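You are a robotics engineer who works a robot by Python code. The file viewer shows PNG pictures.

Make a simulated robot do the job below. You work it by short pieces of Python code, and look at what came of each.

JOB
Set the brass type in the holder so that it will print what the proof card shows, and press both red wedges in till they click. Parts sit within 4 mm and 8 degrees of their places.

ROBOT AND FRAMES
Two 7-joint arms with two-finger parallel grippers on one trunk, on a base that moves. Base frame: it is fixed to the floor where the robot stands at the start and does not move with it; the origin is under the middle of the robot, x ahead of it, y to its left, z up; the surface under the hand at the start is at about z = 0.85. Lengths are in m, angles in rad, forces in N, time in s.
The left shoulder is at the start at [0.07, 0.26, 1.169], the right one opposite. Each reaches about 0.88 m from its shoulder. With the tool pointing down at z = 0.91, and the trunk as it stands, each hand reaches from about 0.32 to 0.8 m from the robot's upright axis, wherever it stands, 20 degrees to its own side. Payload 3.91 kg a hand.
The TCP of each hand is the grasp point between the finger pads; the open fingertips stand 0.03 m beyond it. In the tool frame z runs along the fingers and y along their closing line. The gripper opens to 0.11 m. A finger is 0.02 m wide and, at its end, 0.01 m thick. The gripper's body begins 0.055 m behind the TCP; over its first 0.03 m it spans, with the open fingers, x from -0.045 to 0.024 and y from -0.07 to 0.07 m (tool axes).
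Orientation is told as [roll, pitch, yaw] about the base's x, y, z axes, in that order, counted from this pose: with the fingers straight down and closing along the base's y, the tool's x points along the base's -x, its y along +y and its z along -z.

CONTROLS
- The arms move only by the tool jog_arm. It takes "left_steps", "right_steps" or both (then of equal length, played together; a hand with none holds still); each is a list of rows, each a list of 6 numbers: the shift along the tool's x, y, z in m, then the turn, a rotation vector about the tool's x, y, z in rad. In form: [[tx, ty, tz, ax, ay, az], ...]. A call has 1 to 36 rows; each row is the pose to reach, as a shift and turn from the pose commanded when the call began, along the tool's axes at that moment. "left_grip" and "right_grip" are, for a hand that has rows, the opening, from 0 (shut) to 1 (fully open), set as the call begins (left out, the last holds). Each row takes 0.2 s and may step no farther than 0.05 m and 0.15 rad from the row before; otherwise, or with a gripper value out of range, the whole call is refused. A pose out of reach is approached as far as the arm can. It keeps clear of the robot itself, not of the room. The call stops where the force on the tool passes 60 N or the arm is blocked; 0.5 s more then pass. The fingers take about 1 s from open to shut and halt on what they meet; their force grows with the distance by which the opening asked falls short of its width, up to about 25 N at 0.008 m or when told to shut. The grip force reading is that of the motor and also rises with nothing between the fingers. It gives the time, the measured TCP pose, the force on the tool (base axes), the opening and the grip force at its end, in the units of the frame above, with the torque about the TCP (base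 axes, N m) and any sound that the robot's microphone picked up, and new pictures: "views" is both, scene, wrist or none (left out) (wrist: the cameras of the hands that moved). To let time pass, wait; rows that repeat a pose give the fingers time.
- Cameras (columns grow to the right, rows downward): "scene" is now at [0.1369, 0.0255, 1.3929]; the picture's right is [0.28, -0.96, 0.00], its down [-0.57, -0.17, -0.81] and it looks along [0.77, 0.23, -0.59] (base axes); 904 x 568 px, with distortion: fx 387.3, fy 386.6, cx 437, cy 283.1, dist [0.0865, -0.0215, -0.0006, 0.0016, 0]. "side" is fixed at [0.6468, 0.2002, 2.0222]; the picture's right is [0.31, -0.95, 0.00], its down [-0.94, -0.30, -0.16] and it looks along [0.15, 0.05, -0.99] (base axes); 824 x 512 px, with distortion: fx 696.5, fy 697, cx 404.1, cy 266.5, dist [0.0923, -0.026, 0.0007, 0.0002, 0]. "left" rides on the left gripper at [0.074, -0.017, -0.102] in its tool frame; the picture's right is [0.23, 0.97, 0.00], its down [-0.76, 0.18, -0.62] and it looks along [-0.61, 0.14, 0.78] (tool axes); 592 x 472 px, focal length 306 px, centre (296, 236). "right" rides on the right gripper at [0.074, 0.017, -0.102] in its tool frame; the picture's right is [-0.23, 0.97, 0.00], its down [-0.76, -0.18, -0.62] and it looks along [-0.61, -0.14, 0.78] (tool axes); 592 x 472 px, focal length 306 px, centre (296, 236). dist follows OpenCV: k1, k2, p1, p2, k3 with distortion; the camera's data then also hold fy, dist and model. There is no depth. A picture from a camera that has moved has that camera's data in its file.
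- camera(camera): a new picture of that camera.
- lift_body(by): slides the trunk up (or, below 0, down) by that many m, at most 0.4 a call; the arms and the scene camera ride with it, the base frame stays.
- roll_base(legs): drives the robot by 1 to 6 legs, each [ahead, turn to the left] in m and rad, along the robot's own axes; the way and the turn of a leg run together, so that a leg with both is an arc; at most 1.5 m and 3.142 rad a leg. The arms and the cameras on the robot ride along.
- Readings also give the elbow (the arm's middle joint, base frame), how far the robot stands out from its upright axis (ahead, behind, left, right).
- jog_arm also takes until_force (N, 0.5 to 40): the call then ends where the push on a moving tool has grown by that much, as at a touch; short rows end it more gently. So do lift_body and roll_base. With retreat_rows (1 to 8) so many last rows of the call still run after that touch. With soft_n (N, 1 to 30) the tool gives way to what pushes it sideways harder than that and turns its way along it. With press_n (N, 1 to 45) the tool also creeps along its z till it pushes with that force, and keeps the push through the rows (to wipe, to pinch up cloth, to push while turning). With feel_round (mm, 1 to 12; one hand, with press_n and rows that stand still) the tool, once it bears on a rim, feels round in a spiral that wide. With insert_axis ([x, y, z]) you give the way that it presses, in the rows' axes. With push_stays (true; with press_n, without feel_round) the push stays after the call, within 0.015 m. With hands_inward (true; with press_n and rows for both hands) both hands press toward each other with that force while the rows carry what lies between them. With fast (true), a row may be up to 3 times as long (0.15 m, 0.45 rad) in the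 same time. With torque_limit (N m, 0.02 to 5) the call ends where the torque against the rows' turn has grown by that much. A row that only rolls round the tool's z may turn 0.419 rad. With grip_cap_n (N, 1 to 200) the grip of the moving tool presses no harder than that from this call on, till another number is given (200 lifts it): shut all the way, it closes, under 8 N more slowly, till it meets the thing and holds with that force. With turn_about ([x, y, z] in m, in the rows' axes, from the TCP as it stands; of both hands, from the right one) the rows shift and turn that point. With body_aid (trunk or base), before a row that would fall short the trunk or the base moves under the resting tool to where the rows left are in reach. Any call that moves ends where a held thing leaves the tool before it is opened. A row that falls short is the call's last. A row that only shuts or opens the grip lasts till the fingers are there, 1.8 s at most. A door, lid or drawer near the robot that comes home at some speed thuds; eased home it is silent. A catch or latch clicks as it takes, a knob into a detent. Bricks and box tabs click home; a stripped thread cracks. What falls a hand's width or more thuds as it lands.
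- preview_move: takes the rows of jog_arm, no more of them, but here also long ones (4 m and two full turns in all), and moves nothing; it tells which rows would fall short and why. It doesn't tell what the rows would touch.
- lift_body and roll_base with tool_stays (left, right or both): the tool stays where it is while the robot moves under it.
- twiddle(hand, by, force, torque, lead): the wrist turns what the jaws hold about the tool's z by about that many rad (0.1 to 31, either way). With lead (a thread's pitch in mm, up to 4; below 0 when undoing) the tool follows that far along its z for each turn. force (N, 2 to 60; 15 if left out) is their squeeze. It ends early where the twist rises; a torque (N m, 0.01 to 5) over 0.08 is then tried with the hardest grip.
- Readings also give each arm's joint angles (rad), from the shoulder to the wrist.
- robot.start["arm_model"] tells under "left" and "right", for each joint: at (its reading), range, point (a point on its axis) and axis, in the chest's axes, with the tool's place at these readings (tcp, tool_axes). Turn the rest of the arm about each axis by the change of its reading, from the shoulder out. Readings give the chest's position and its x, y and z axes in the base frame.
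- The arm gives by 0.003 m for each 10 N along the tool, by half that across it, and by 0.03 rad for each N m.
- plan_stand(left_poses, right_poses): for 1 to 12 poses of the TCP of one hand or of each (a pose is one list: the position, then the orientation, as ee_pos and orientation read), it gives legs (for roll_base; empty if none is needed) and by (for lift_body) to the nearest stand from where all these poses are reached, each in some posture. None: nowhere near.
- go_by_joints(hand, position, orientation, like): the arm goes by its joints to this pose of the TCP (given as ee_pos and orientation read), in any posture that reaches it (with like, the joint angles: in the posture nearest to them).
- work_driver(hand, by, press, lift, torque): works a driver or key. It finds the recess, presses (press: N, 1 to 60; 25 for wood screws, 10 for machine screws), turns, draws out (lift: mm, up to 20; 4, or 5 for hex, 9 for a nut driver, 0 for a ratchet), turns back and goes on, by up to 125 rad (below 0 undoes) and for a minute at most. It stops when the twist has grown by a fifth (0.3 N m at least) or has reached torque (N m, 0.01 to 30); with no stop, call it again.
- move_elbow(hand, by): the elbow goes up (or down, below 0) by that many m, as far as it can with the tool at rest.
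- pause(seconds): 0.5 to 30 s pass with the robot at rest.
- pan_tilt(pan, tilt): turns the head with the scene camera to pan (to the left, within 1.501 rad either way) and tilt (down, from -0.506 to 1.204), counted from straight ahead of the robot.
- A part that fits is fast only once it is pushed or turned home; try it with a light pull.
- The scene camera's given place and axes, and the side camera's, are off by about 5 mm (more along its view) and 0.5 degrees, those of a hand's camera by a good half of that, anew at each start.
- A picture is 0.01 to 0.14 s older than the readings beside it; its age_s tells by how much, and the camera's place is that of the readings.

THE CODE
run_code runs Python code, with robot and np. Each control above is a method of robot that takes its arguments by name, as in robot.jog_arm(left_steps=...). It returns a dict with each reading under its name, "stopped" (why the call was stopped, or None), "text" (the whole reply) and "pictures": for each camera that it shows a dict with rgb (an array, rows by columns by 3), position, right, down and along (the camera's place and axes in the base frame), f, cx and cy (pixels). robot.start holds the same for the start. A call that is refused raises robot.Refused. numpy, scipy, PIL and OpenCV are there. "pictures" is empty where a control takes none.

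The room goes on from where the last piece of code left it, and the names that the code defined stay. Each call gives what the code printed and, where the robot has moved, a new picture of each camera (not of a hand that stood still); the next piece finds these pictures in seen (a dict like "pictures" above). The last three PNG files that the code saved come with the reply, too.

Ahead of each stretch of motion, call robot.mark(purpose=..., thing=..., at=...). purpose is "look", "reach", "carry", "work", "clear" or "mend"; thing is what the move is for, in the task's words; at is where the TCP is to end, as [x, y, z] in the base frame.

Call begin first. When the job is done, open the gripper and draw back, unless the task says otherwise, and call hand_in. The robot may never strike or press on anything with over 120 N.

Request:
begin()

```text
The code runs in /workdir/runs/start0.
t: 0.0
left_ee_pos: [0.466, 0.3819, 1.1447]
left_orientation: [-0.001, -0.001, -0.001]
left_ft_force: [0.5, -0.1, 0.7]
left_moment: [-0.02, -0.01, 0.0]
left_grip_width: 0.1099
left_grasp_force: 0.0
left_joint angles: [2.546, 0.756, -2.272, 1.834, -1.459, 0.644, 2.438]
left_elbow: [0.2498, 0.5027, 1.3986]
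right_ee_pos: [0.3778, -0.0807, 1.1936]
right_orientation: [0.001, 0.0, -0.001]
right_ft_force: [0.9, -0.5, -0.4]
right_moment: [0.0, 0.03, -0.03]
right_grip_width: 0.11
right_grasp_force: 0.1
right_joint angles: [2.358, 0.257, -1.531, 1.974, -1.459, 0.791, -2.932]
right_elbow: [0.3333, -0.3241, 1.4345]
trunk travel left (down, up): [-0.679, 0.261]
robot x, y, heading: [0.0008, -0.0, 0.0]
stands out: [0.52, 0.284, 0.586, 0.384]
chest position: [-0.0004, -0.0008, 1.1691]
chest axes: [[1.0, 0.0, -0.0002], [0.0, 1.0, -0.0001], [0.0002, 0.0001, 1.0]]
head pan, tilt: [0.283, 0.632]
at 0 s; pictures: scene, right, left, side
```

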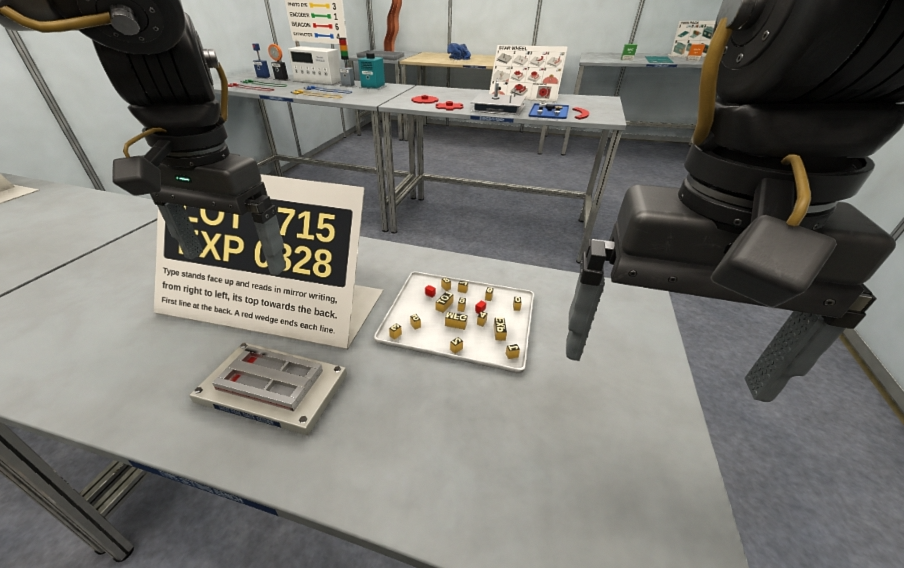

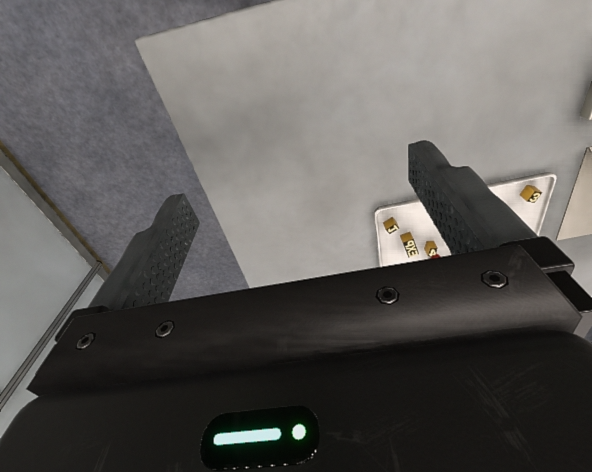

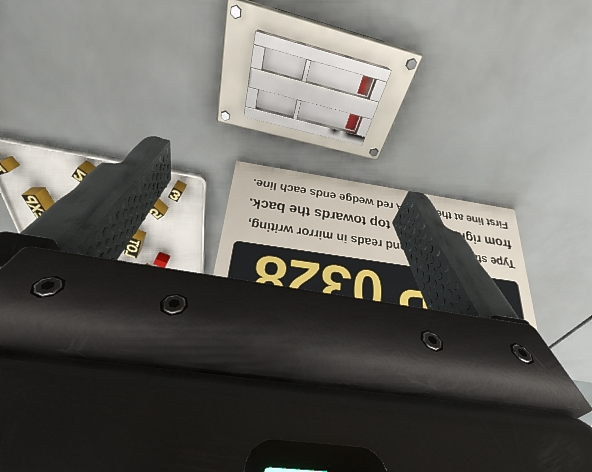

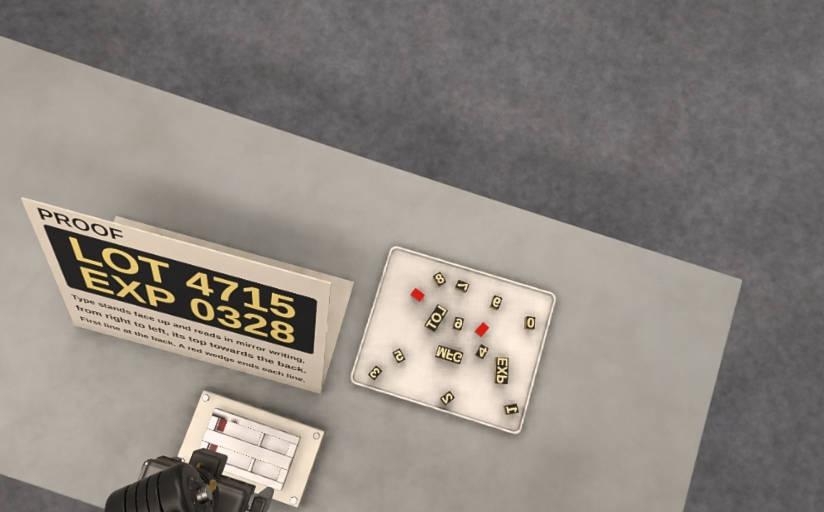

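```python
from PIL import Image
import cv2
print(robot.start.keys())
P=robot.start['pictures']
for k,v in P.items():
    print(k,{a:(b if a!='rgb' else b.shape) for a,b in v.items()})
def crop(p,box,s,name):
    im=Image.fromarray(p['rgb']).crop(box)
    im=im.resize((int(im.width*s),int(im.height*s)),Image.BICUBIC); im.save(name)
crop(P['side'],(340,235,570,445),5,'a.png')
crop(P['side'],(160,375,340,512),6,'b.png')
crop(P['scene'],(365,255,545,385),6,'c.png')
print(robot.start['arm_model'])
```

```text
dict_keys(['stopped', 'text', 't', 'left_ee_pos', 'left_orientation', 'left_ft_force', 'left_moment', 'left_grip_width', 'left_grasp_force', 'left_joint angles', 'left_elbow', 'right_ee_pos', 'right_orientation', 'right_ft_force', 'right_moment', 'right_grip_width', 'right_grasp_force', 'right_joint angles', 'right_elbow', 'trunk travel left (down, up)', 'robot x, y, heading', 'stands out', 'chest position', 'chest axes', 'head pan, tilt', 'pictures', 'arm_model'])
scene {'position': array([0.1369, 0.0255, 1.3929]), 'right': array([ 2.798e-01, -9.601e-01,  1.000e-04]), 'down': array([-0.5668, -0.1653, -0.8071]), 'along': array([ 0.7749,  0.2258, -0.5904]), 'f': 387.3, 'cx': 437.0, 'cy': 283.1, 'fy': 386.6, 'dist': array([ 0.0865, -0.0215, -0.0006,  0.0016,  0.    ]), 'model': 'radial', 'age_s': 0.079, 'rgb': (568, 904, 3)}
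right {'position': array([ 0.3043, -0.0625,  1.2944]), 'right': array([0.2281, 0.9736, 0.001 ]), 'down': array([ 0.7617, -0.1791,  0.6227]), 'along': array([ 0.6064, -0.1413, -0.7824]), 'f': 306.1, 'cx': 296.0, 'cy': 236.0, 'age_s': 0.08, 'rgb': (472, 592, 3)}
left {'position': array([0.3921, 0.3658, 1.2462]), 'right': array([-2.258e-01,  9.742e-01, -7.000e-04]), 'down': array([0.7622, 0.1772, 0.6227]), 'along': array([ 0.6067,  0.1402, -0.7825]), 'f': 306.1, 'cx': 296.0, 'cy': 236.0, 'age_s': 0.099, 'rgb': (472, 592, 3)}
side {'position': array([0.6468, 0.2002, 2.0222]), 'right': array([ 0.3072, -0.9517,  0.    ]), 'down': array([-0.9391, -0.3031, -0.162 ]), 'along': array([ 0.1542,  0.0498, -0.9868]), 'f': 696.5, 'cx': 404.1, 'cy': 266.5, 'fy': 697.0, 'dist': array([ 0.0923, -0.026 ,  0.0007,  0.0002,  0.    ]), 'model': 'radial', 'age_s': 0.103, 'rgb': (512, 824, 3)}
{'left': {'at': [2.54609, 0.75555, -2.27242, 1.83469, -1.45997, 0.64403, 2.43892], 'range': [[-1.15192, 2.96706], [-0.40143, 2.56563], [-2.56563, 2.56563], [0.03491, 2.51327], [-1.46608, 1.46608], [-2.00713, 2.00713], [-3.00197, 3.00197]], 'point': [[0.0698, 0.1876, 0.0001], [0.0698, 0.26, 0.0001], [0.1162, 0.3378, 0.0685], [0.25, 0.5022, 0.2304], [0.4297, 0.3521, 0.2286], [0.4652, 0.3822, 0.1666], [0.4653, 0.3822, 0.1116]], 'axis': [[0.0, -1.0, -0.0001], [-0.828, -0.0001, 0.5608], [-0.4082, -0.6856, -0.6028], [0.3842, 0.4699, -0.7947], [-0.6101, -0.5168, -0.6006], [-0.6462, 0.7632, -0.0003], [-0.0003, 0.0001, 1.0]], 'slides': [False, False, False, False, False, False, False], 'tcp': [0.4653, 0.3822, -0.0234], 'tool_axes': [[-1.0, 0.0001, -0.0003], [0.0001, 1.0, -0.0001], [0.0003, -0.0001, -1.0]]}, 'right': {'at': [2.35724, 0.25674, -1.5303, 1.97432, -1.45997, 0.79151, -2.93146], 'range': [[-1.15192, 2.96706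], [-0.40143, 2.56563], [-2.56563, 2.56563], [0.03491, 2.51327], [-1.46608, 1.46608], [-2.00713, 2.00713], [-3.00197, 3.00197]], 'point': [[0.0698, -0.1879, 0.0001], [0.0698, -0.2603, 0.0], [0.1474, -0.2891, 0.0778], [0.333, -0.3264, 0.2656], [0.3242, -0.0925, 0.2697], [0.3781, -0.081, 0.2152], [0.3781, -0.081, 0.1602]], 'axis': [[0.0, -1.0, -0.0001], [0.7079, 0.0001, -0.7063], [0.6831, -0.254, 0.6847], [-0.7146, -0.0392, 0.6984], [0.6874, 0.1459, 0.7115], [-0.2081, 0.9781, 0.0004], [0.0001, 0.0004, -1.0]], 'slides': [False, False, False, False, False, False, False], 'tcp': [0.3781, -0.0809, 0.0252], 'tool_axes': [[-1.0, 0.0005, -0.0001], [0.0005, 1.0, 0.0004], [0.0001, 0.0004, -1.0]]}}
at 0 s; pictures: a.png, b.png, c.png
```

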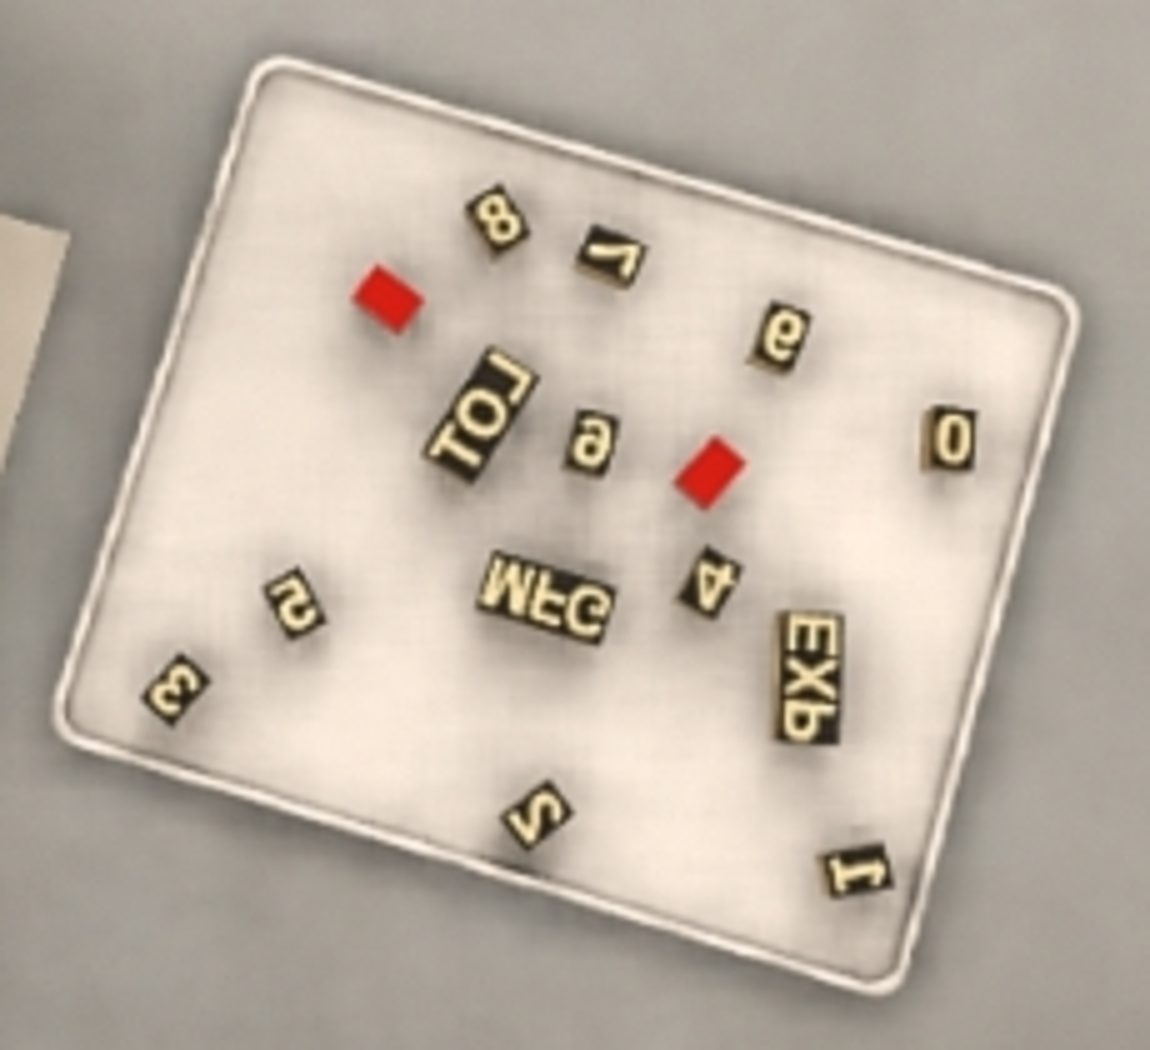

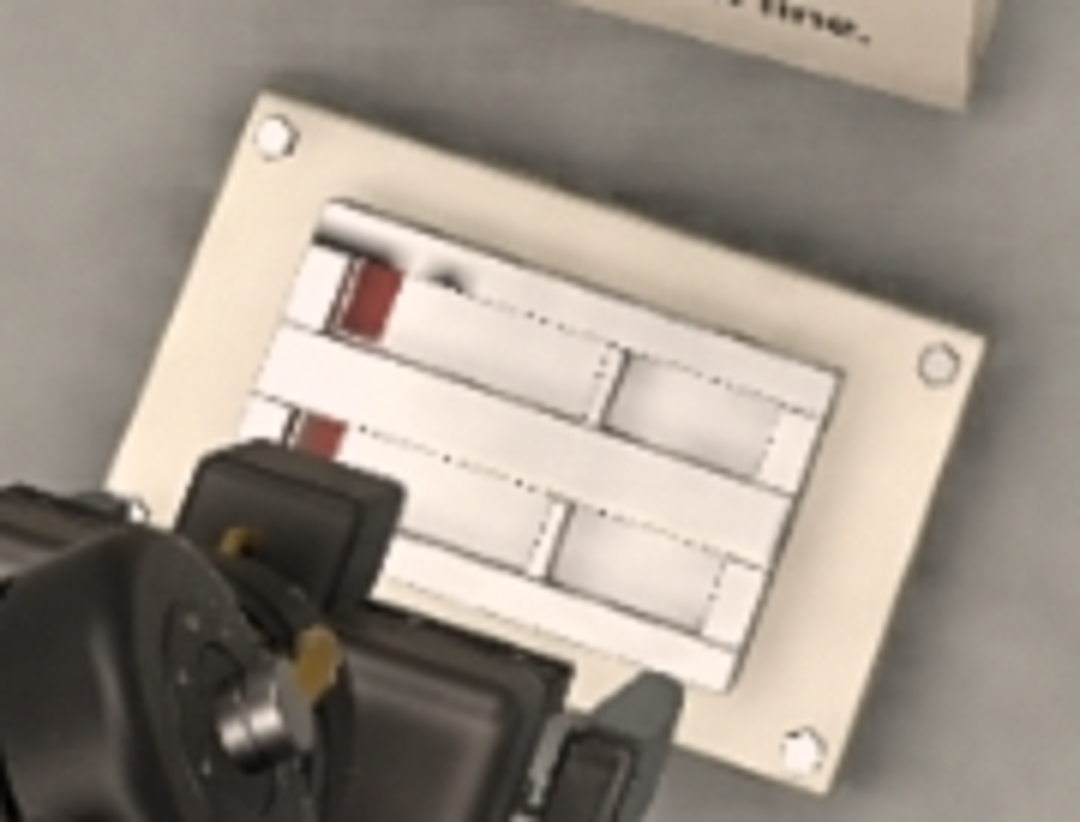

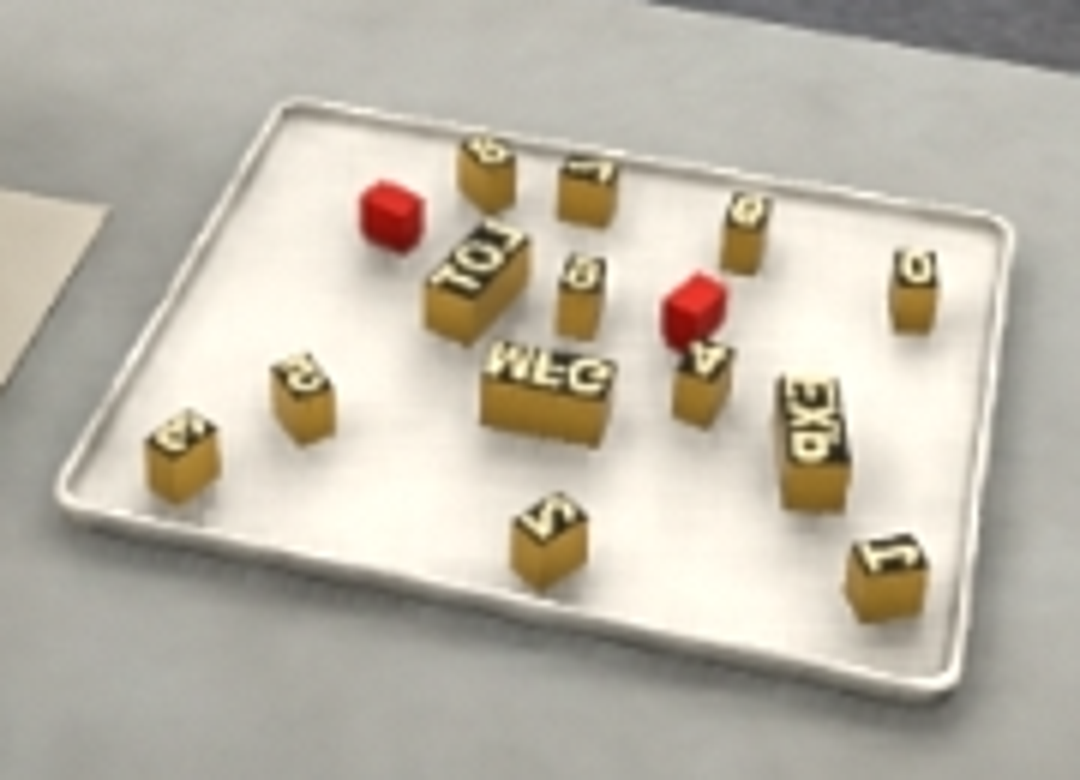

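```python
crop(P['scene'],(180,330,360,445),6,'a.png')
crop(P['left'],(205,0,435,170),5,'b.png')
crop(P['scene'],(140,170,390,355),4,'c.png')
```

```text
at 0 s; pictures: a.png, b.png, c.png
```

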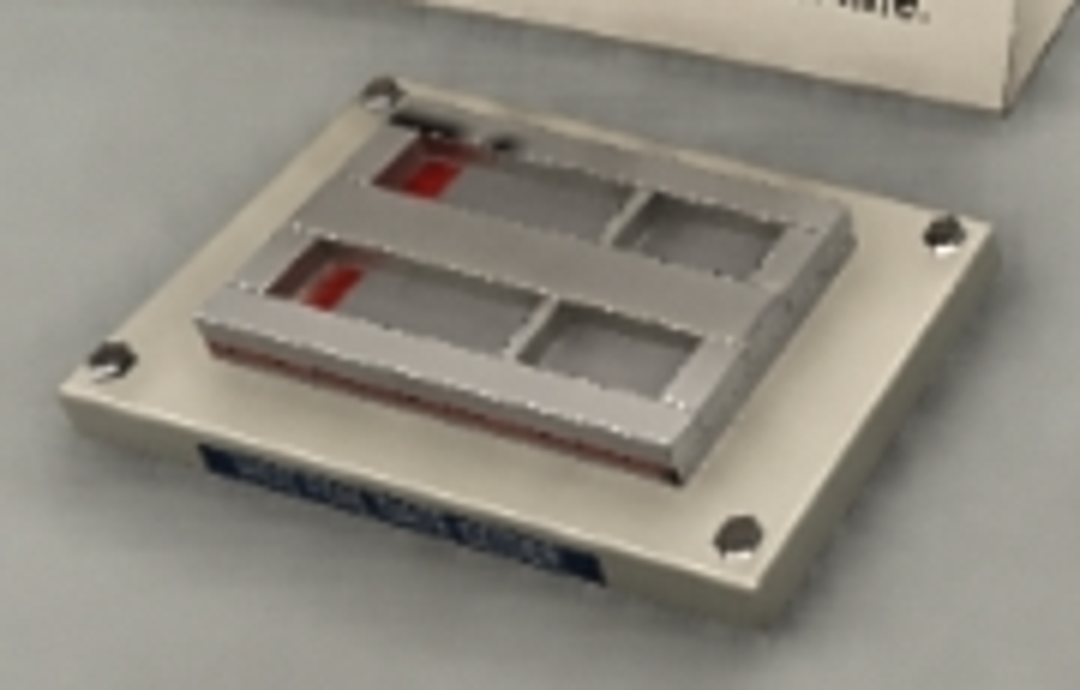

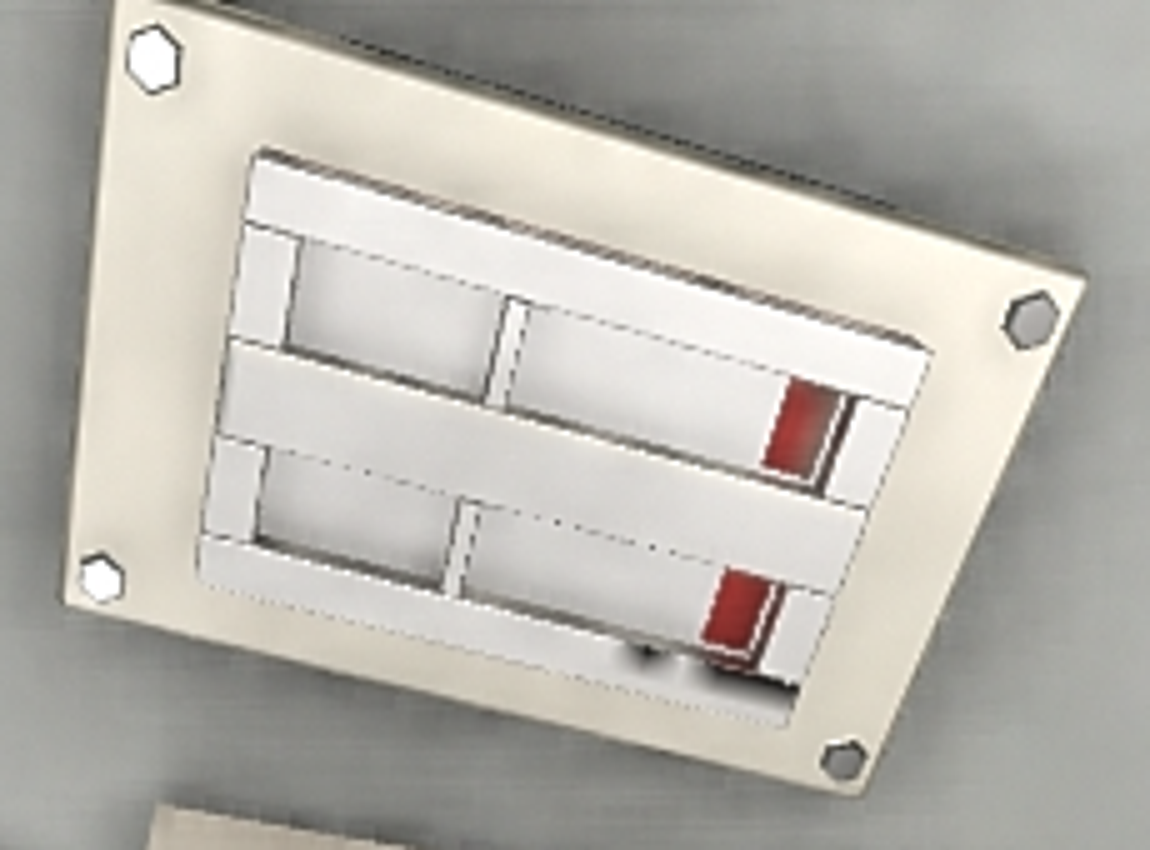

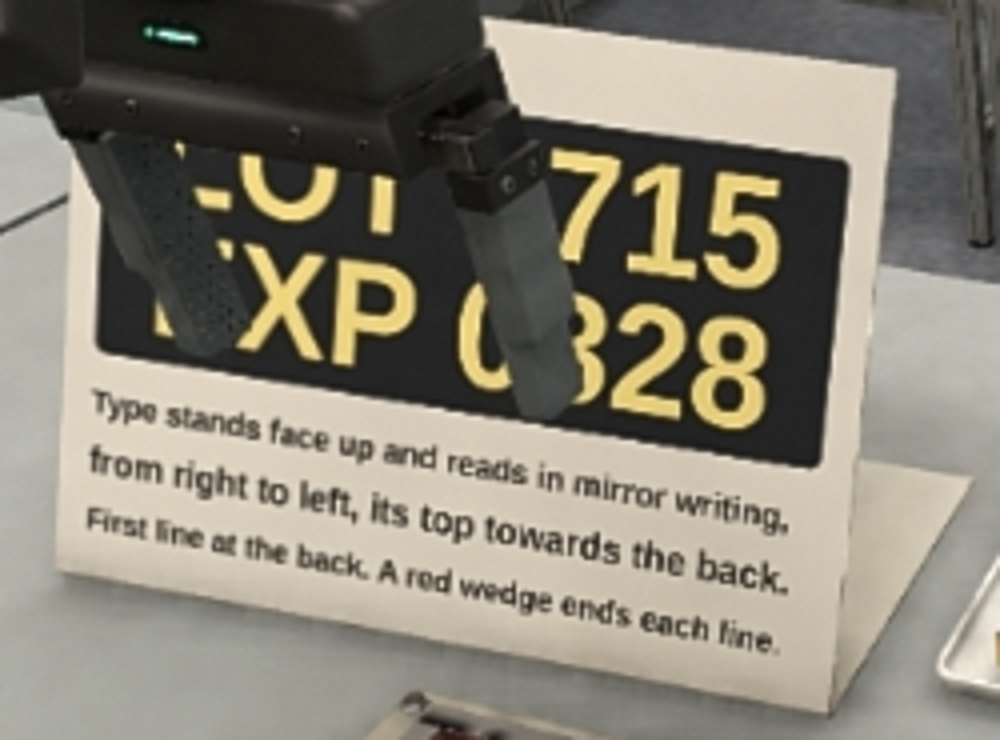

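```python
from scipy.spatial.transform import Rotation as Rot
from scipy.optimize import least_squares
np.set_printoptions(precision=4,suppress=True,linewidth=150)
def Rc(p):
    R=np.array([p['right'],p['down'],p['along']]).T
    u,s,vt=np.linalg.svd(R); return u@vt
def Kd(p):
    return np.array([[p['f'],0,p['cx']],[0,p.get('fy',p['f']),p['cy']],[0,0,1.]]), np.array(p.get('dist',np.zeros(5)),float)
def ray(p,uv):
    K,d=Kd(p)
    n=cv2.undistortPoints(np.array(uv,float).reshape(-1,1,2),K,d).reshape(-1,2)
    v=np.c_[n,np.ones(len(n))]@Rc(p).T
    return v/np.linalg.norm(v,axis=1)[:,None]
def proj(p,X):
    K,d=Kd(p)
    Xc=(np.array(X,float).reshape(-1,3)-p['position'])@Rc(p)
    x=Xc[:,0]/Xc[:,2];y=Xc[:,1]/Xc[:,2];r2=x*x+y*y
    f=1+d[0]*r2+d[1]*r2*r2+d[4]*r2**3
    xd=x*f+2*d[2]*x*y+d[3]*(r2+2*x*x); yd=y*f+d[2]*(r2+2*y*y)+2*d[3]*x*y
    return np.c_[K[0,0]*xd+K[0,2],K[1,1]*yd+K[1,2]]
def onz(p,uv,z):
    v=ray(p,uv); t=(z-p['position'][2])/v[:,2]
    return p['position']+v*t[:,None]
def tri(obs):
    A=np.zeros((3,3));b=np.zeros(3)
    for p,uv in obs:
        v=ray(p,uv)[0];M=np.eye(3)-np.outer(v,v);A+=M;b+=M@p['position']
    X=np.linalg.solve(A,b)
    return X,[np.round(proj(p,X)[0]-uv,1) for p,uv in obs]
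def cu(box,s,pt): return np.array([box[0]+(pt[0])/s-0.5,box[1]+(pt[1])/s-0.5])
sd=lambda *pt: cu((160,375),6,pt)
sc=lambda *pt: cu((180,330),6,pt)
lf=lambda *pt: cu((205,0),5,pt)
for n,a,b,c in [('boltBL',(275,135),(380,90),(843,760)),('boltBR',(937,364),(943,230),(101,577)),('boltFR',(802,750),(737,533),(153,58)),
  ('hBR',(843,372),(850,205),(196,580)),('hFR',(728,692),(672,447),(255,155))]:
    print(n,tri([(P['side'],sd(*a)),(P['scene'],sc(*b)),(P['left'],lf(*c))]))
    print('   ',tri([(P['side'],sd(*a)),(P['scene'],sc(*b))]),tri([(P['scene'],sc(*b)),(P['left'],lf(*c))]))
sd2=lambda *pt: cu((340,235),5,pt)
sc2=lambda *pt: cu((365,255),6,pt)
T0={'8':((497,220),(487,150)),'7':((613,256),(588,167)),'9':((783,337),(748,209)),'0':((953,438),(915,266)),'LOT':((483,414),(478,258)),'6':((592,443),(583,272)),
'W1':((388,299),(392,197)),'W2':((711,472),(695,292)),'MFG':((547,597),(548,368)),'4':((712,582),(705,358)),'EXP':((813,678),(812,418)),'5':((295,603),(302,374)),'3':((176,690),(181,432)),'2':((538,816),(549,517)),'1':((860,870),(890,553))}
for n,(a,b) in T0.items():
    print(n,tri([(P['side'],sd2(*a)),(P['scene'],sc2(*b))]))
```

```text
boltBL (array([0.5238, 0.4951, 0.8864]), [array([-2. ,  2.1]), array([2.4, 1.1]), array([0.7, 3.3])])
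    (array([0.5256, 0.4962, 0.8875]), [array([-2.4,  0.8]), array([ 2.4, -0.2])]) (array([0.5149, 0.4881, 0.8999]), [array([ 0.2, -0.1]), array([ 0.2, -0.2])])
boltBR (array([0.5211, 0.3109, 0.8845]), [array([-2.6,  1.6]), array([2.2, 0.8]), array([0. , 2.8])])
    (array([0.5227, 0.3112, 0.8852]), [array([-2.5,  0.5]), array([ 2.4, -0.2])]) (array([0.5159, 0.3115, 0.8915]), [array([-0.2,  0.2]), array([-0.2,  0.3])])
boltFR (array([0.4205, 0.3122, 0.8859]), [array([-2.8,  1.4]), array([2.5, 0.2]), array([-0.4,  2.2])])
    (array([0.4215, 0.3123, 0.8859]), [array([-2.6,  0.8]), array([ 2.9, -0.4])]) (array([0.4179, 0.3133, 0.8901]), [array([ 0.4, -0.3]), array([ 0.4, -0.5])])
hBR (array([0.513 , 0.333 , 0.8966]), [array([-3. ,  1.6]), array([2.3, 1. ]), array([-0.5,  3. ])])
    (array([0.5145, 0.3328, 0.8978]), [array([-2.8,  0.7]), array([ 2.7, -0.2])]) (array([0.5078, 0.3335, 0.9036]), [array([-0.3,  0.3]), array([-0.4,  0.5])])
hFR (array([0.4304, 0.3341, 0.8984]), [array([-3. ,  1.5]), array([2.4, 0.4]), array([-0.9,  2.4])])
    (array([0.4315, 0.3338, 0.8988]), [array([-2.6,  0.8]), array([ 3. , -0.4])]) (array([0.4277, 0.3351, 0.9027]), [array([ 0.1, -0.1]), array([ 0.2, -0.2])])
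8 (array([0.8217, 0.2006, 0.8864]), [array([-2.4, -0. ]), array([ 1.8, -0.1])])
7 (array([0.8219, 0.1614, 0.8864]), [array([-2.8, -0.1]), array([ 2.1, -0.1])])
9 (array([0.8139, 0.1005, 0.8856]), [array([-2.7, -0.2]), array([ 2. , -0.1])])
0 (array([0.7996, 0.0388, 0.884 ]), [array([-2.9, -0.4]), array([ 2.2, -0.1])])
LOT (array([0.7592, 0.1863, 0.8854]), [array([-2.8, -0. ]), array([ 2.1, -0.1])])
6 (array([0.7613, 0.1494, 0.8858]), [array([-2.5, -0.1]), array([ 2. , -0.1])])
W1 (array([0.7858, 0.2268, 0.8847]), [array([-2.4,  0. ]), array([ 1.8, -0.1])])
W2 (array([0.7646, 0.11  , 0.8833]), [array([-2.7, -0.2]), array([ 2.1, -0.1])])
MFG (array([0.7093, 0.1488, 0.8851]), [array([-2.7, -0.1]), array([ 2.2, -0.1])])
4 (array([0.7306, 0.0997, 0.8837]), [array([-2.9, -0.3]), array([ 2.3, -0.1])])
EXP (array([0.7114, 0.0606, 0.8836]), [array([-3.2, -0.4]), array([ 2.7, -0.1])])
5 (array([0.682 , 0.2256, 0.8865]), [array([-2.6,  0.1]), array([ 2.2, -0.1])])
3 (array([0.6439, 0.2533, 0.8873]), [array([-2.6,  0.2]), array([ 2.2, -0.1])])
2 (array([0.6422, 0.1314, 0.8849]), [array([-2.9, -0.1]), array([ 2.5, -0.1])])
1 (array([0.6584, 0.0292, 0.883 ]), [array([-3.1, -0.5]), array([ 2.8, -0.1])])
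at 0 s; pictures: none, as the robot has not moved
```

```python
import glob
print(glob.glob('/usr/share/fonts/**/*.ttf',recursive=True)[:20])
print('table front',onz(P['scene'],[(0,415),(200,483),(440,567)],0.85),onz(P['side'],[(0,473),(110,510)],0.85))
print('card TR',tri([(P['side'],np.array([331,282.])),(P['scene'],np.array([363.5,187.]))]))
print('card BR',tri([(P['side'],np.array([321,393.])),(P['scene'],np.array([347.5,348.]))]))
print('card BL',tri([(P['side'],np.array([73,326.])),(P['scene'],np.array([153.5,312.5]))]))
print('card foot',tri([(P['side'],np.array([353.5,281.5])),(P['scene'],np.array([383,289.5]))]))
def ortho(p,c,z,half,res=0.00025,ang=0.):
    # top view: up = direction ang (from base x), right = ang-90deg
    hw,hh=(half,half) if np.isscalar(half) else half
    nx=int(round(2*hw/res));ny=int(round(2*hh/res))
    u=(np.arange(nx)+.5)*res-hw; v=hh-(np.arange(ny)+.5)*res
    U,V=np.meshgrid(u,v)
    up=np.array([np.cos(ang),np.sin(ang)]);rt=np.array([np.sin(ang),-np.cos(ang)])
    X=np.stack([c[0]+U*rt[0]+V*up[0],c[1]+U*rt[1]+V*up[1],np.full_like(U,z)],-1)
    uv=proj(p,X.reshape(-1,3)).reshape(ny,nx,2).astype(np.float32)
    return cv2.remap(p['rgb'],uv[...,0],uv[...,1],cv2.INTER_CUBIC)
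o=ortho(P['side'],(0.735,0.13),0.88,(0.17,0.135),0.0003)
Image.fromarray(o).save('a.png')
Image.fromarray(o[:,::-1]).save('b.png')
Image.fromarray(ortho(P['left'],(0.47,0.40),0.897,(0.11,0.075),0.0002)).save('c.png')
```

```text
[]
table front [[0.3276 0.7852 0.85  ]
 [0.3168 0.4136 0.85  ]
 [0.3122 0.0733 0.85  ]] [[0.3206 0.7647 0.85  ]
 [0.3178 0.5813 0.85  ]]
card TR (array([0.7374, 0.3334, 1.1206]), [array([-2.6,  0.3]), array([2. , 0.1])])
card BR (array([0.586 , 0.3265, 0.8658]), [array([-2.3,  0.4]), array([ 2. , -0.1])])
card BL (array([0.5677, 0.7409, 0.8705]), [array([-1.2,  0.5]), array([ 1.2, -0. ])])
card foot (array([0.7761, 0.3352, 0.8627]), [array([-2.2,  0.2]), array([ 1.7, -0.1])])
at 0 s; pictures: a.png, b.png, c.png
```

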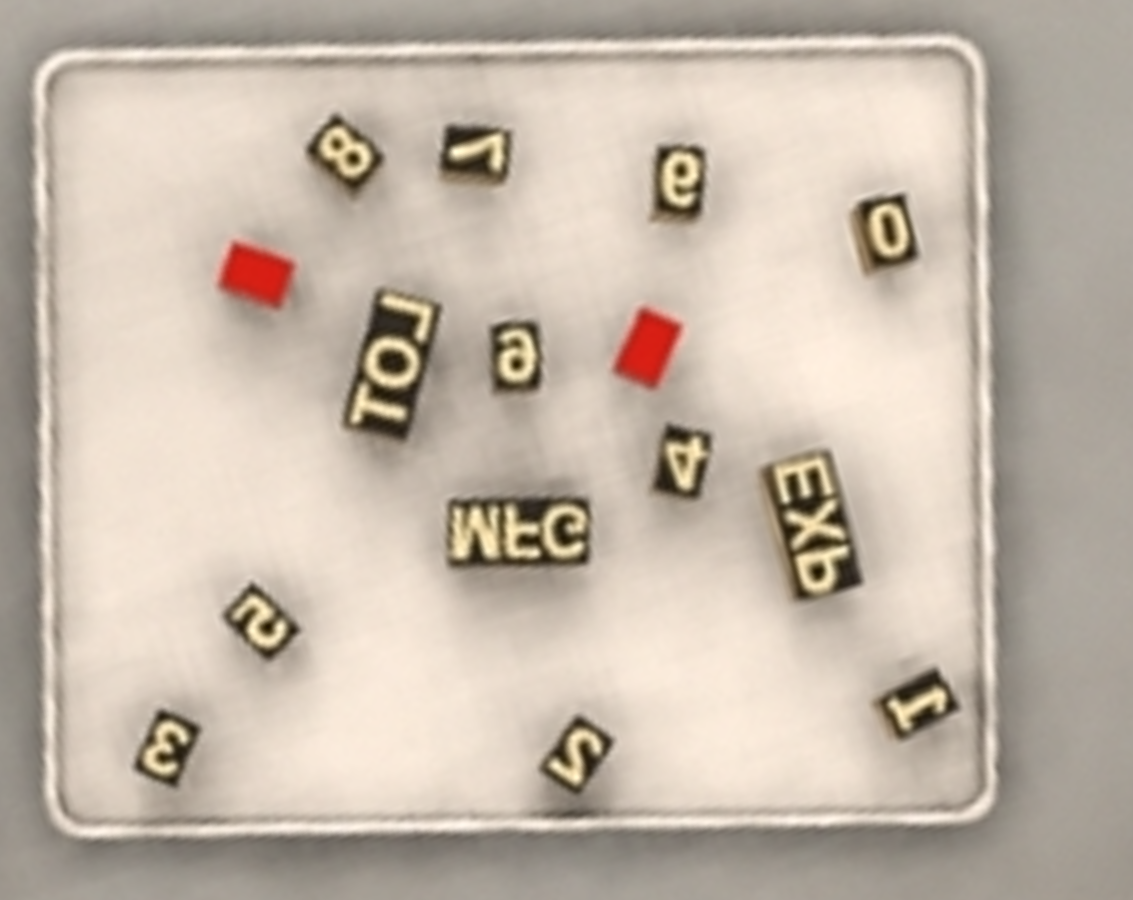

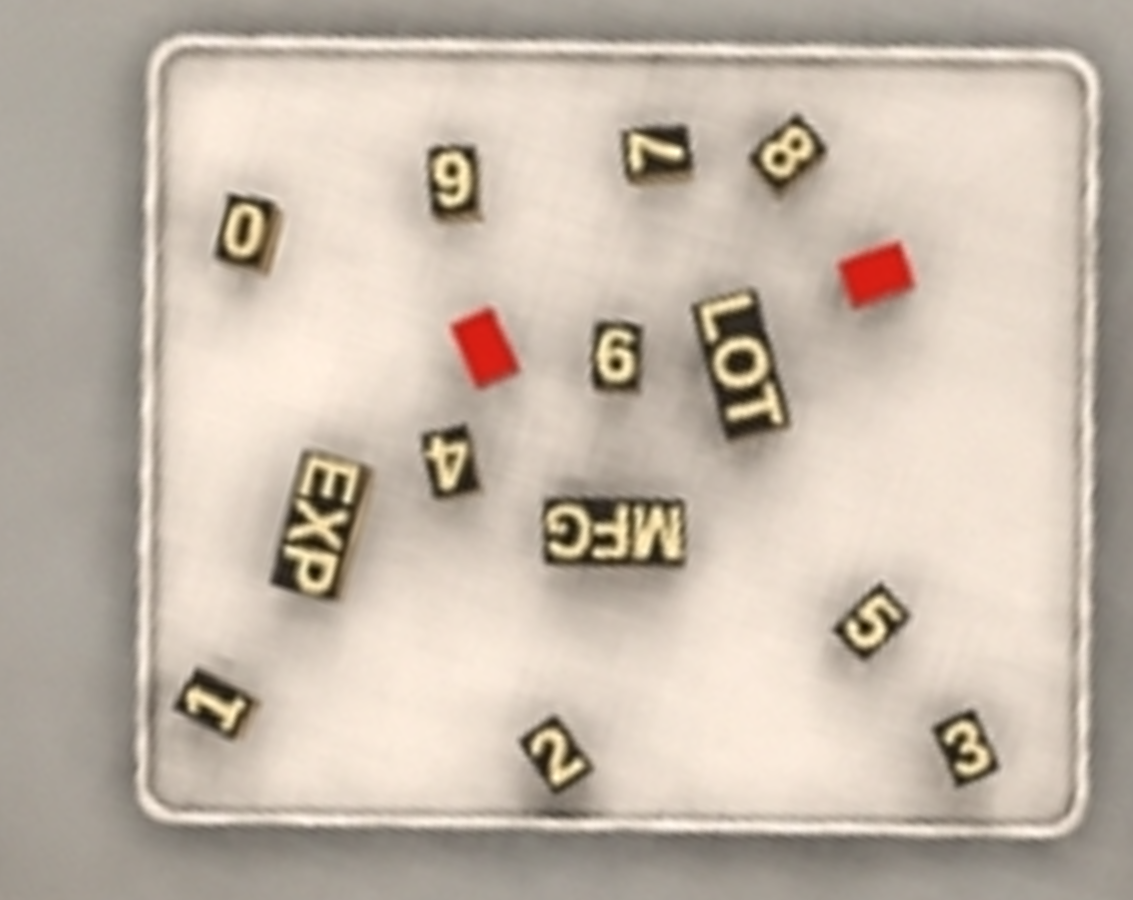

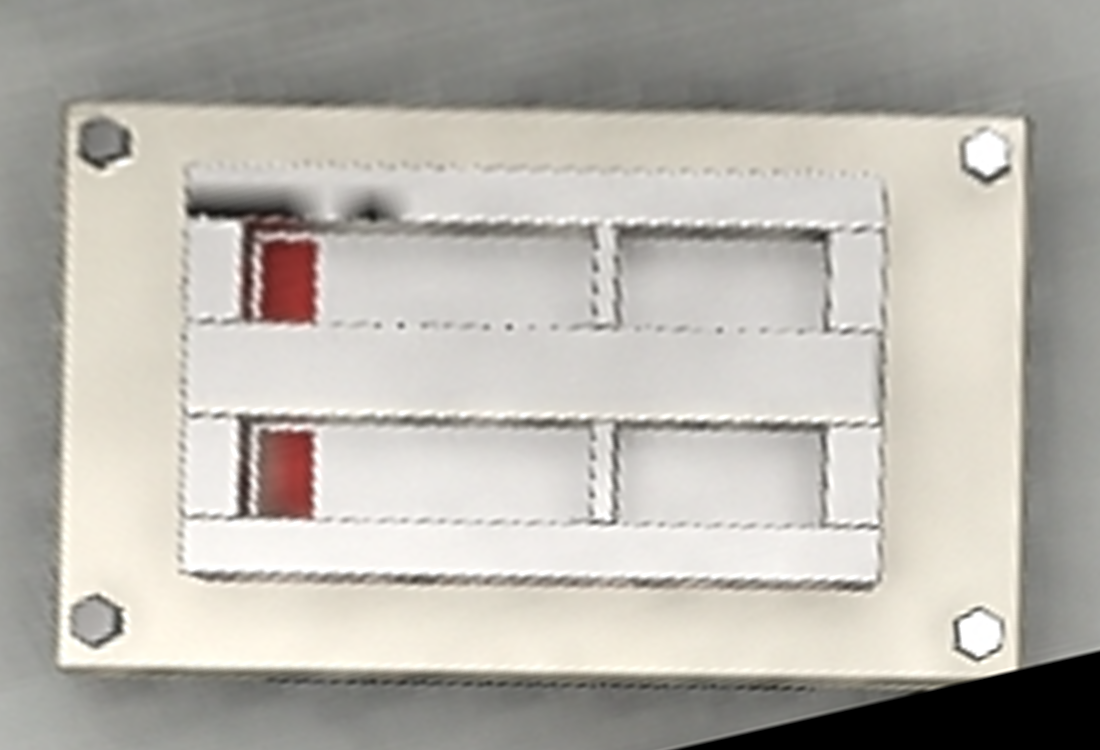

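```python
D=np.deg2rad
pcs={'LOT':(0.759,0.186,75),'EXP':(0.711,0.061,105),'4':(0.731,0.100,170),'7':(0.822,0.161,-92),'1':(0.658,0.029,-62),'5':(0.682,0.226,47),'0':(0.80,0.039,13),'3':(0.644,0.253,-22),'2':(0.642,0.131,-37),'8':(0.822,0.201,50),'W1':(0.786,0.227,76),'W2':(0.765,0.11,-22)}
wrap=lambda a:(a+np.pi)%(2*np.pi)-np.pi
poses=[[x,y,0.895,0,0,float(wrap(D(t+90)))] for k,(x,y,t) in pcs.items() if k in('7','0','8','1','3','W1')]+[[0.45,0.365,0.93,0,0,1.57],[0.49,0.46,0.93,0,0,1.57],[0.45,0.365,0.98,0,0,1.57],[0.822,0.161,0.96,0,0,0]]
print(robot.plan_stand(left_poses=poses)['text'])
AM=robot.start['arm_model']['left']
def fk(q,chest=np.array([0,0,1.169]),head=0.):
    R=np.eye(3);t=np.zeros(3);pts=[]
    for i in range(7):
        p=np.array(AM['point'][i]);a=np.array(AM['axis'][i]);a=a/np.linalg.norm(a)
        pts.append(R@p+t)
        Ri=Rot.from_rotvec(a*(q[i]-AM['at'][i])).as_matrix()
        t=R@(p-Ri@p)+t;R=R@Ri
    H=Rot.from_euler('z',head).as_matrix()
    return H@(R@np.array(AM['tcp'])+t)+chest,H@R@np.array(AM['tool_axes']).T,np.array(pts)@H.T+chest
R0=np.diag([-1.,1,-1])
def Rt(o): return Rot.from_euler('xyz',o).as_matrix()@R0
lo,hi=np.array(AM['range']).T
def ik(p,yaw,q0,j5,chest,head):
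    def f(q):
        x,R,_=fk(q,chest,head)
        return np.r_[x-p,0.3*Rot.from_matrix(R@Rt([0,0,yaw]).T).as_rotvec(),0.003*(q[4]-j5)]
    l=lo.copy();h=hi.copy();l[6]=-9;h[6]=9
    r=least_squares(f,np.clip(q0,l+1e-3,h-1e-3),bounds=(l,h))
    return r.x,np.linalg.norm(r.fun[:6])
for chest,head in [(np.array([0.03,-0.005,1.169]),-0.35),(np.array([0.11,0,1.169]),0)]:
  print(chest,head)
  for k,(x,y,t) in list(pcs.items())+[('h1',(0.45,0.365,0)),('h2',(0.49,0.46,0))]:
    for j5 in (-1.4,0):
        q,e=ik(np.array([x,y,0.895 if k[0]!='h' else 0.93]),D(t+90),np.array([2.3,0.5,-2.4,1.5,j5,0.7,0]),j5,chest,head)
        q[6]=wrap(q[6])
        print(k,j5,np.round(q,2),round(e,4),np.round(fk(q,chest,head)[2][3:5].ravel(),2))
```

```text
legs: [[0.075, 0.0], [0.0, -1.047]]
by: 0.0
[ 0.03  -0.005  1.169] -0.35
LOT -1.4 [ 1.68  0.65 -1.88  1.04 -1.4   0.2  -1.09] 0.0 [0.55 0.3  1.19 0.75 0.17 1.16]
LOT 0 [ 1.93  0.54 -2.57  1.23 -0.88  0.54 -0.76] 0.0 [0.55 0.28 1.26 0.72 0.17 1.15]
EXP -1.4 [ 1.67  0.5  -1.83  1.24 -1.4   0.15 -0.22] 0.0 [0.56 0.24 1.2  0.7  0.06 1.16]
EXP 0 [ 1.97  0.34 -2.57  1.4  -0.77  0.5   0.12] 0.0 [0.55 0.2  1.29 0.67 0.06 1.15]
4 -1.4 [ 1.67  0.55 -1.85  1.17 -1.4   0.17  0.8 ] 0.0 [0.56 0.26 1.2  0.72 0.09 1.16]
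4 0 [ 1.95  0.41 -2.57  1.34 -0.81  0.51  1.14] 0.0 [0.55 0.23 1.28 0.69 0.09 1.15]
7 -1.4 [ 1.6   0.24 -2.57  0.3  -1.2   0.94  2.12] 0.0 [0.56 0.16 1.16 0.79 0.11 1.13]
7 0 [ 1.7   0.31 -2.57  0.57 -1.04  0.84  2.32] 0.0002 [0.56 0.18 1.19 0.78 0.12 1.14]
1 -1.4 [ 1.67  0.5  -1.8   1.48 -1.4   0.11 -2.89] 0.0 [0.56 0.24 1.2  0.65 0.03 1.16]
1 0 [ 2.02  0.29 -2.57  1.61 -0.71  0.4  -2.6 ] 0.0 [0.54 0.19 1.31 0.63 0.03 1.16]
5 -1.4 [ 1.72  0.91 -1.86  1.55 -1.4   0.1  -1.34] 0.0 [0.52 0.39 1.2  0.68 0.22 1.16]
5 0 [ 2.07  0.75 -2.57  1.63 -0.91  0.32 -1.16] 0.0 [0.52 0.36 1.28 0.66 0.22 1.16]
0 -1.4 [ 1.6   0.04 -2.57  0.3  -1.19  0.94 -2.13] 0.0 [ 0.54  0.08  1.16  0.76 -0.01  1.13]
0 0 [ 1.71  0.13 -2.57  0.61 -1.    0.85 -1.89] 0.0002 [0.55 0.12 1.2  0.75 0.01 1.14]
3 -1.4 [ 1.75  1.03 -1.89  1.73 -1.4   0.07 -2.48] 0.0 [0.5  0.43 1.2  0.64 0.25 1.16]
3 0 [ 2.13  0.87 -2.57  1.79 -0.97  0.22 -2.36] 0.0 [0.5  0.4  1.28 0.63 0.25 1.16]
2 -1.4 [ 1.7   0.76 -1.82  1.71 -1.4   0.07 -2.49] 0.0 [0.54 0.34 1.2  0.64 0.13 1.16]
2 0 [ 2.08  0.56 -2.57  1.79 -0.8   0.27 -2.32] 0.0 [0.53 0.29 1.31 0.62 0.13 1.16]
8 -1.4 [ 1.58  0.29 -2.57  0.24 -1.24  0.95 -1.8 ] 0.0 [0.56 0.17 1.15 0.79 0.14 1.13]
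8 0 [ 1.72  0.39 -2.57  0.62 -1.03  0.82 -1.53] 0.0001 [0.56 0.21 1.2  0.78 0.16 1.14]
W1 -1.4 [ 1.67  0.62 -1.94  0.78 -1.4   0.28 -1.29] 0.0 [0.56 0.29 1.19 0.78 0.21 1.16]
W1 0 [ 1.87  0.56 -2.57  1.03 -0.93  0.62 -0.91] 0.0 [0.55 0.28 1.24 0.75 0.2  1.15]
W2 -1.4 [ 1.66  0.47 -1.89  0.91 -1.4   0.24 -2.73] 0.0 [0.56 0.23 1.19 0.75 0.1  1.16]
W2 0 [ 1.89  0.38 -2.57  1.14 -0.85  0.61 -2.34] 0.0 [0.55 0.21 1.26 0.72 0.09 1.15]
h1 -1.4 [ 2.51  1.42 -2.57  2.44 -1.47  0.04 -1.83] 0.0357 [0.37 0.54 1.21 0.46 0.33 1.18]
h1 0 [ 2.51  1.42 -2.57  2.44 -1.47  0.04 -1.83] 0.0357 [0.37 0.54 1.21 0.46 0.33 1.18]
h2 -1.4 [ 2.43  1.5  -2.57  1.92 -1.47  0.02 -2.4 ] 0.0767 [0.36 0.55 1.18 0.55 0.42 1.15]
h2 0 [ 2.43  1.5  -2.57  1.92 -1.47  0.02 -2.4 ] 0.0767 [0.36 0.55 1.18 0.55 0.42 1.15]
[0.11  0.    1.169] 0
LOT -1.4 [ 1.66  0.2  -1.85  0.96 -1.4   0.22 -1.06] 0.0 [0.56 0.31 1.19 0.75 0.17 1.16]
LOT 0 [ 1.91  0.08 -2.57  1.21 -0.72  0.63 -0.6 ] 0.0 [0.55 0.27 1.27 0.72 0.17 1.15]
EXP -1.4 [ 1.66  0.02 -1.81  1.1  -1.4   0.18 -0.23] 0.0 [0.56 0.24 1.19 0.7  0.05 1.16]
EXP 0 [ 1.97 -0.14 -2.57  1.33 -0.59  0.6   0.27] 0.0 [0.53 0.19 1.29 0.67 0.06 1.15]
4 -1.4 [ 1.66  0.08 -1.82  1.05 -1.4   0.2   0.8 ] 0.0 [0.56 0.26 1.19 0.72 0.09 1.16]
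4 0 [ 1.95 -0.07 -2.57  1.28 -0.64  0.61  1.29] 0.0 [0.54 0.22 1.28 0.69 0.1  1.15]
7 -1.4 [ 1.66 -0.14 -2.57  0.46 -1.05  0.91  2.35] 0.0044 [0.55 0.19 1.18 0.77 0.12 1.13]
7 0 [ 1.66 -0.13 -2.57  0.47 -1.04  0.91  2.36] 0.0044 [0.55 0.19 1.18 0.77 0.12 1.13]
1 -1.4 [ 1.66  0.03 -1.77  1.35 -1.4   0.13 -2.9 ] 0.0 [0.56 0.24 1.2  0.65 0.03 1.16]
1 0 [ 2.05 -0.2  -2.57  1.53 -0.48  0.51 -2.45] 0.0 [0.52 0.17 1.32 0.62 0.04 1.15]
5 -1.4 [ 1.67  0.47 -1.79  1.51 -1.4   0.1  -1.27] 0.0 [0.53 0.4  1.2  0.68 0.22 1.16]
5 0 [ 2.03  0.25 -2.57  1.64 -0.68  0.4  -0.99] 0.0 [0.52 0.34 1.31 0.65 0.22 1.16]
0 -1.4 [ 1.67 -0.32 -2.57  0.48 -1.    0.92 -1.87] 0.0099 [0.53 0.12 1.18 0.74 0.01 1.13]
0 0 [ 1.67 -0.32 -2.57  0.48 -1.    0.92 -1.86] 0.0099 [0.53 0.12 1.18 0.74 0.01 1.13]
3 -1.4 [ 1.68  0.58 -1.79  1.72 -1.4   0.07 -2.4 ] 0.0 [0.51 0.44 1.2  0.64 0.25 1.16]
3 0 [ 2.07  0.35 -2.57  1.8  -0.7   0.29 -2.19] 0.0 [0.51 0.38 1.32 0.62 0.25 1.16]
2 -1.4 [ 1.67  0.3  -1.76  1.64 -1.4   0.08 -2.45] 0.0 [0.55 0.34 1.2  0.64 0.13 1.16]
2 0 [ 2.08  0.05 -2.57  1.75 -0.56  0.36 -2.16] 0.0 [0.52 0.26 1.33 0.61 0.13 1.16]
8 -1.4 [ 1.66 -0.08 -2.57  0.45 -1.07  0.91 -1.53] 0.0011 [0.56 0.21 1.18 0.78 0.16 1.13]
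8 0 [ 1.67 -0.07 -2.57  0.5  -1.04  0.9  -1.5 ] 0.0011 [0.56 0.22 1.18 0.78 0.16 1.13]
W1 -1.4 [ 1.65  0.16 -1.93  0.71 -1.4   0.31 -1.26] 0.0 [0.56 0.29 1.19 0.77 0.21 1.16]
W1 0 [ 1.85  0.11 -2.57  1.03 -0.8   0.7  -0.75] 0.0 [0.55 0.29 1.25 0.74 0.2  1.14]
W2 -1.4 [ 1.65 -0.01 -1.9   0.75 -1.4   0.29 -2.75] 0.0 [0.56 0.23 1.19 0.75 0.09 1.16]
W2 0 [ 1.88 -0.08 -2.57  1.08 -0.71  0.71 -2.2 ] 0.0 [0.55 0.21 1.26 0.72 0.1  1.14]
h1 -1.4 [ 1.96  1.09 -1.97  2.5  -1.4   0.07 -1.76] 0.0 [0.37 0.58 1.23 0.44 0.36 1.2 ]
h1 0 [ 2.33  0.92 -2.57  2.49 -1.03  0.01 -1.8 ] 0.0 [0.37 0.55 1.32 0.45 0.36 1.2 ]
h2 -1.4 [ 2.15  1.24 -2.21  2.17 -1.4   0.1  -2.26] 0.0 [0.31 0.61 1.23 0.48 0.46 1.2 ]
h2 0 [ 2.38  1.15 -2.57  2.18 -1.21  0.12 -2.25] 0.0 [0.32 0.6  1.27 0.48 0.45 1.2 ]
at 0 s; pictures: scene, side
```

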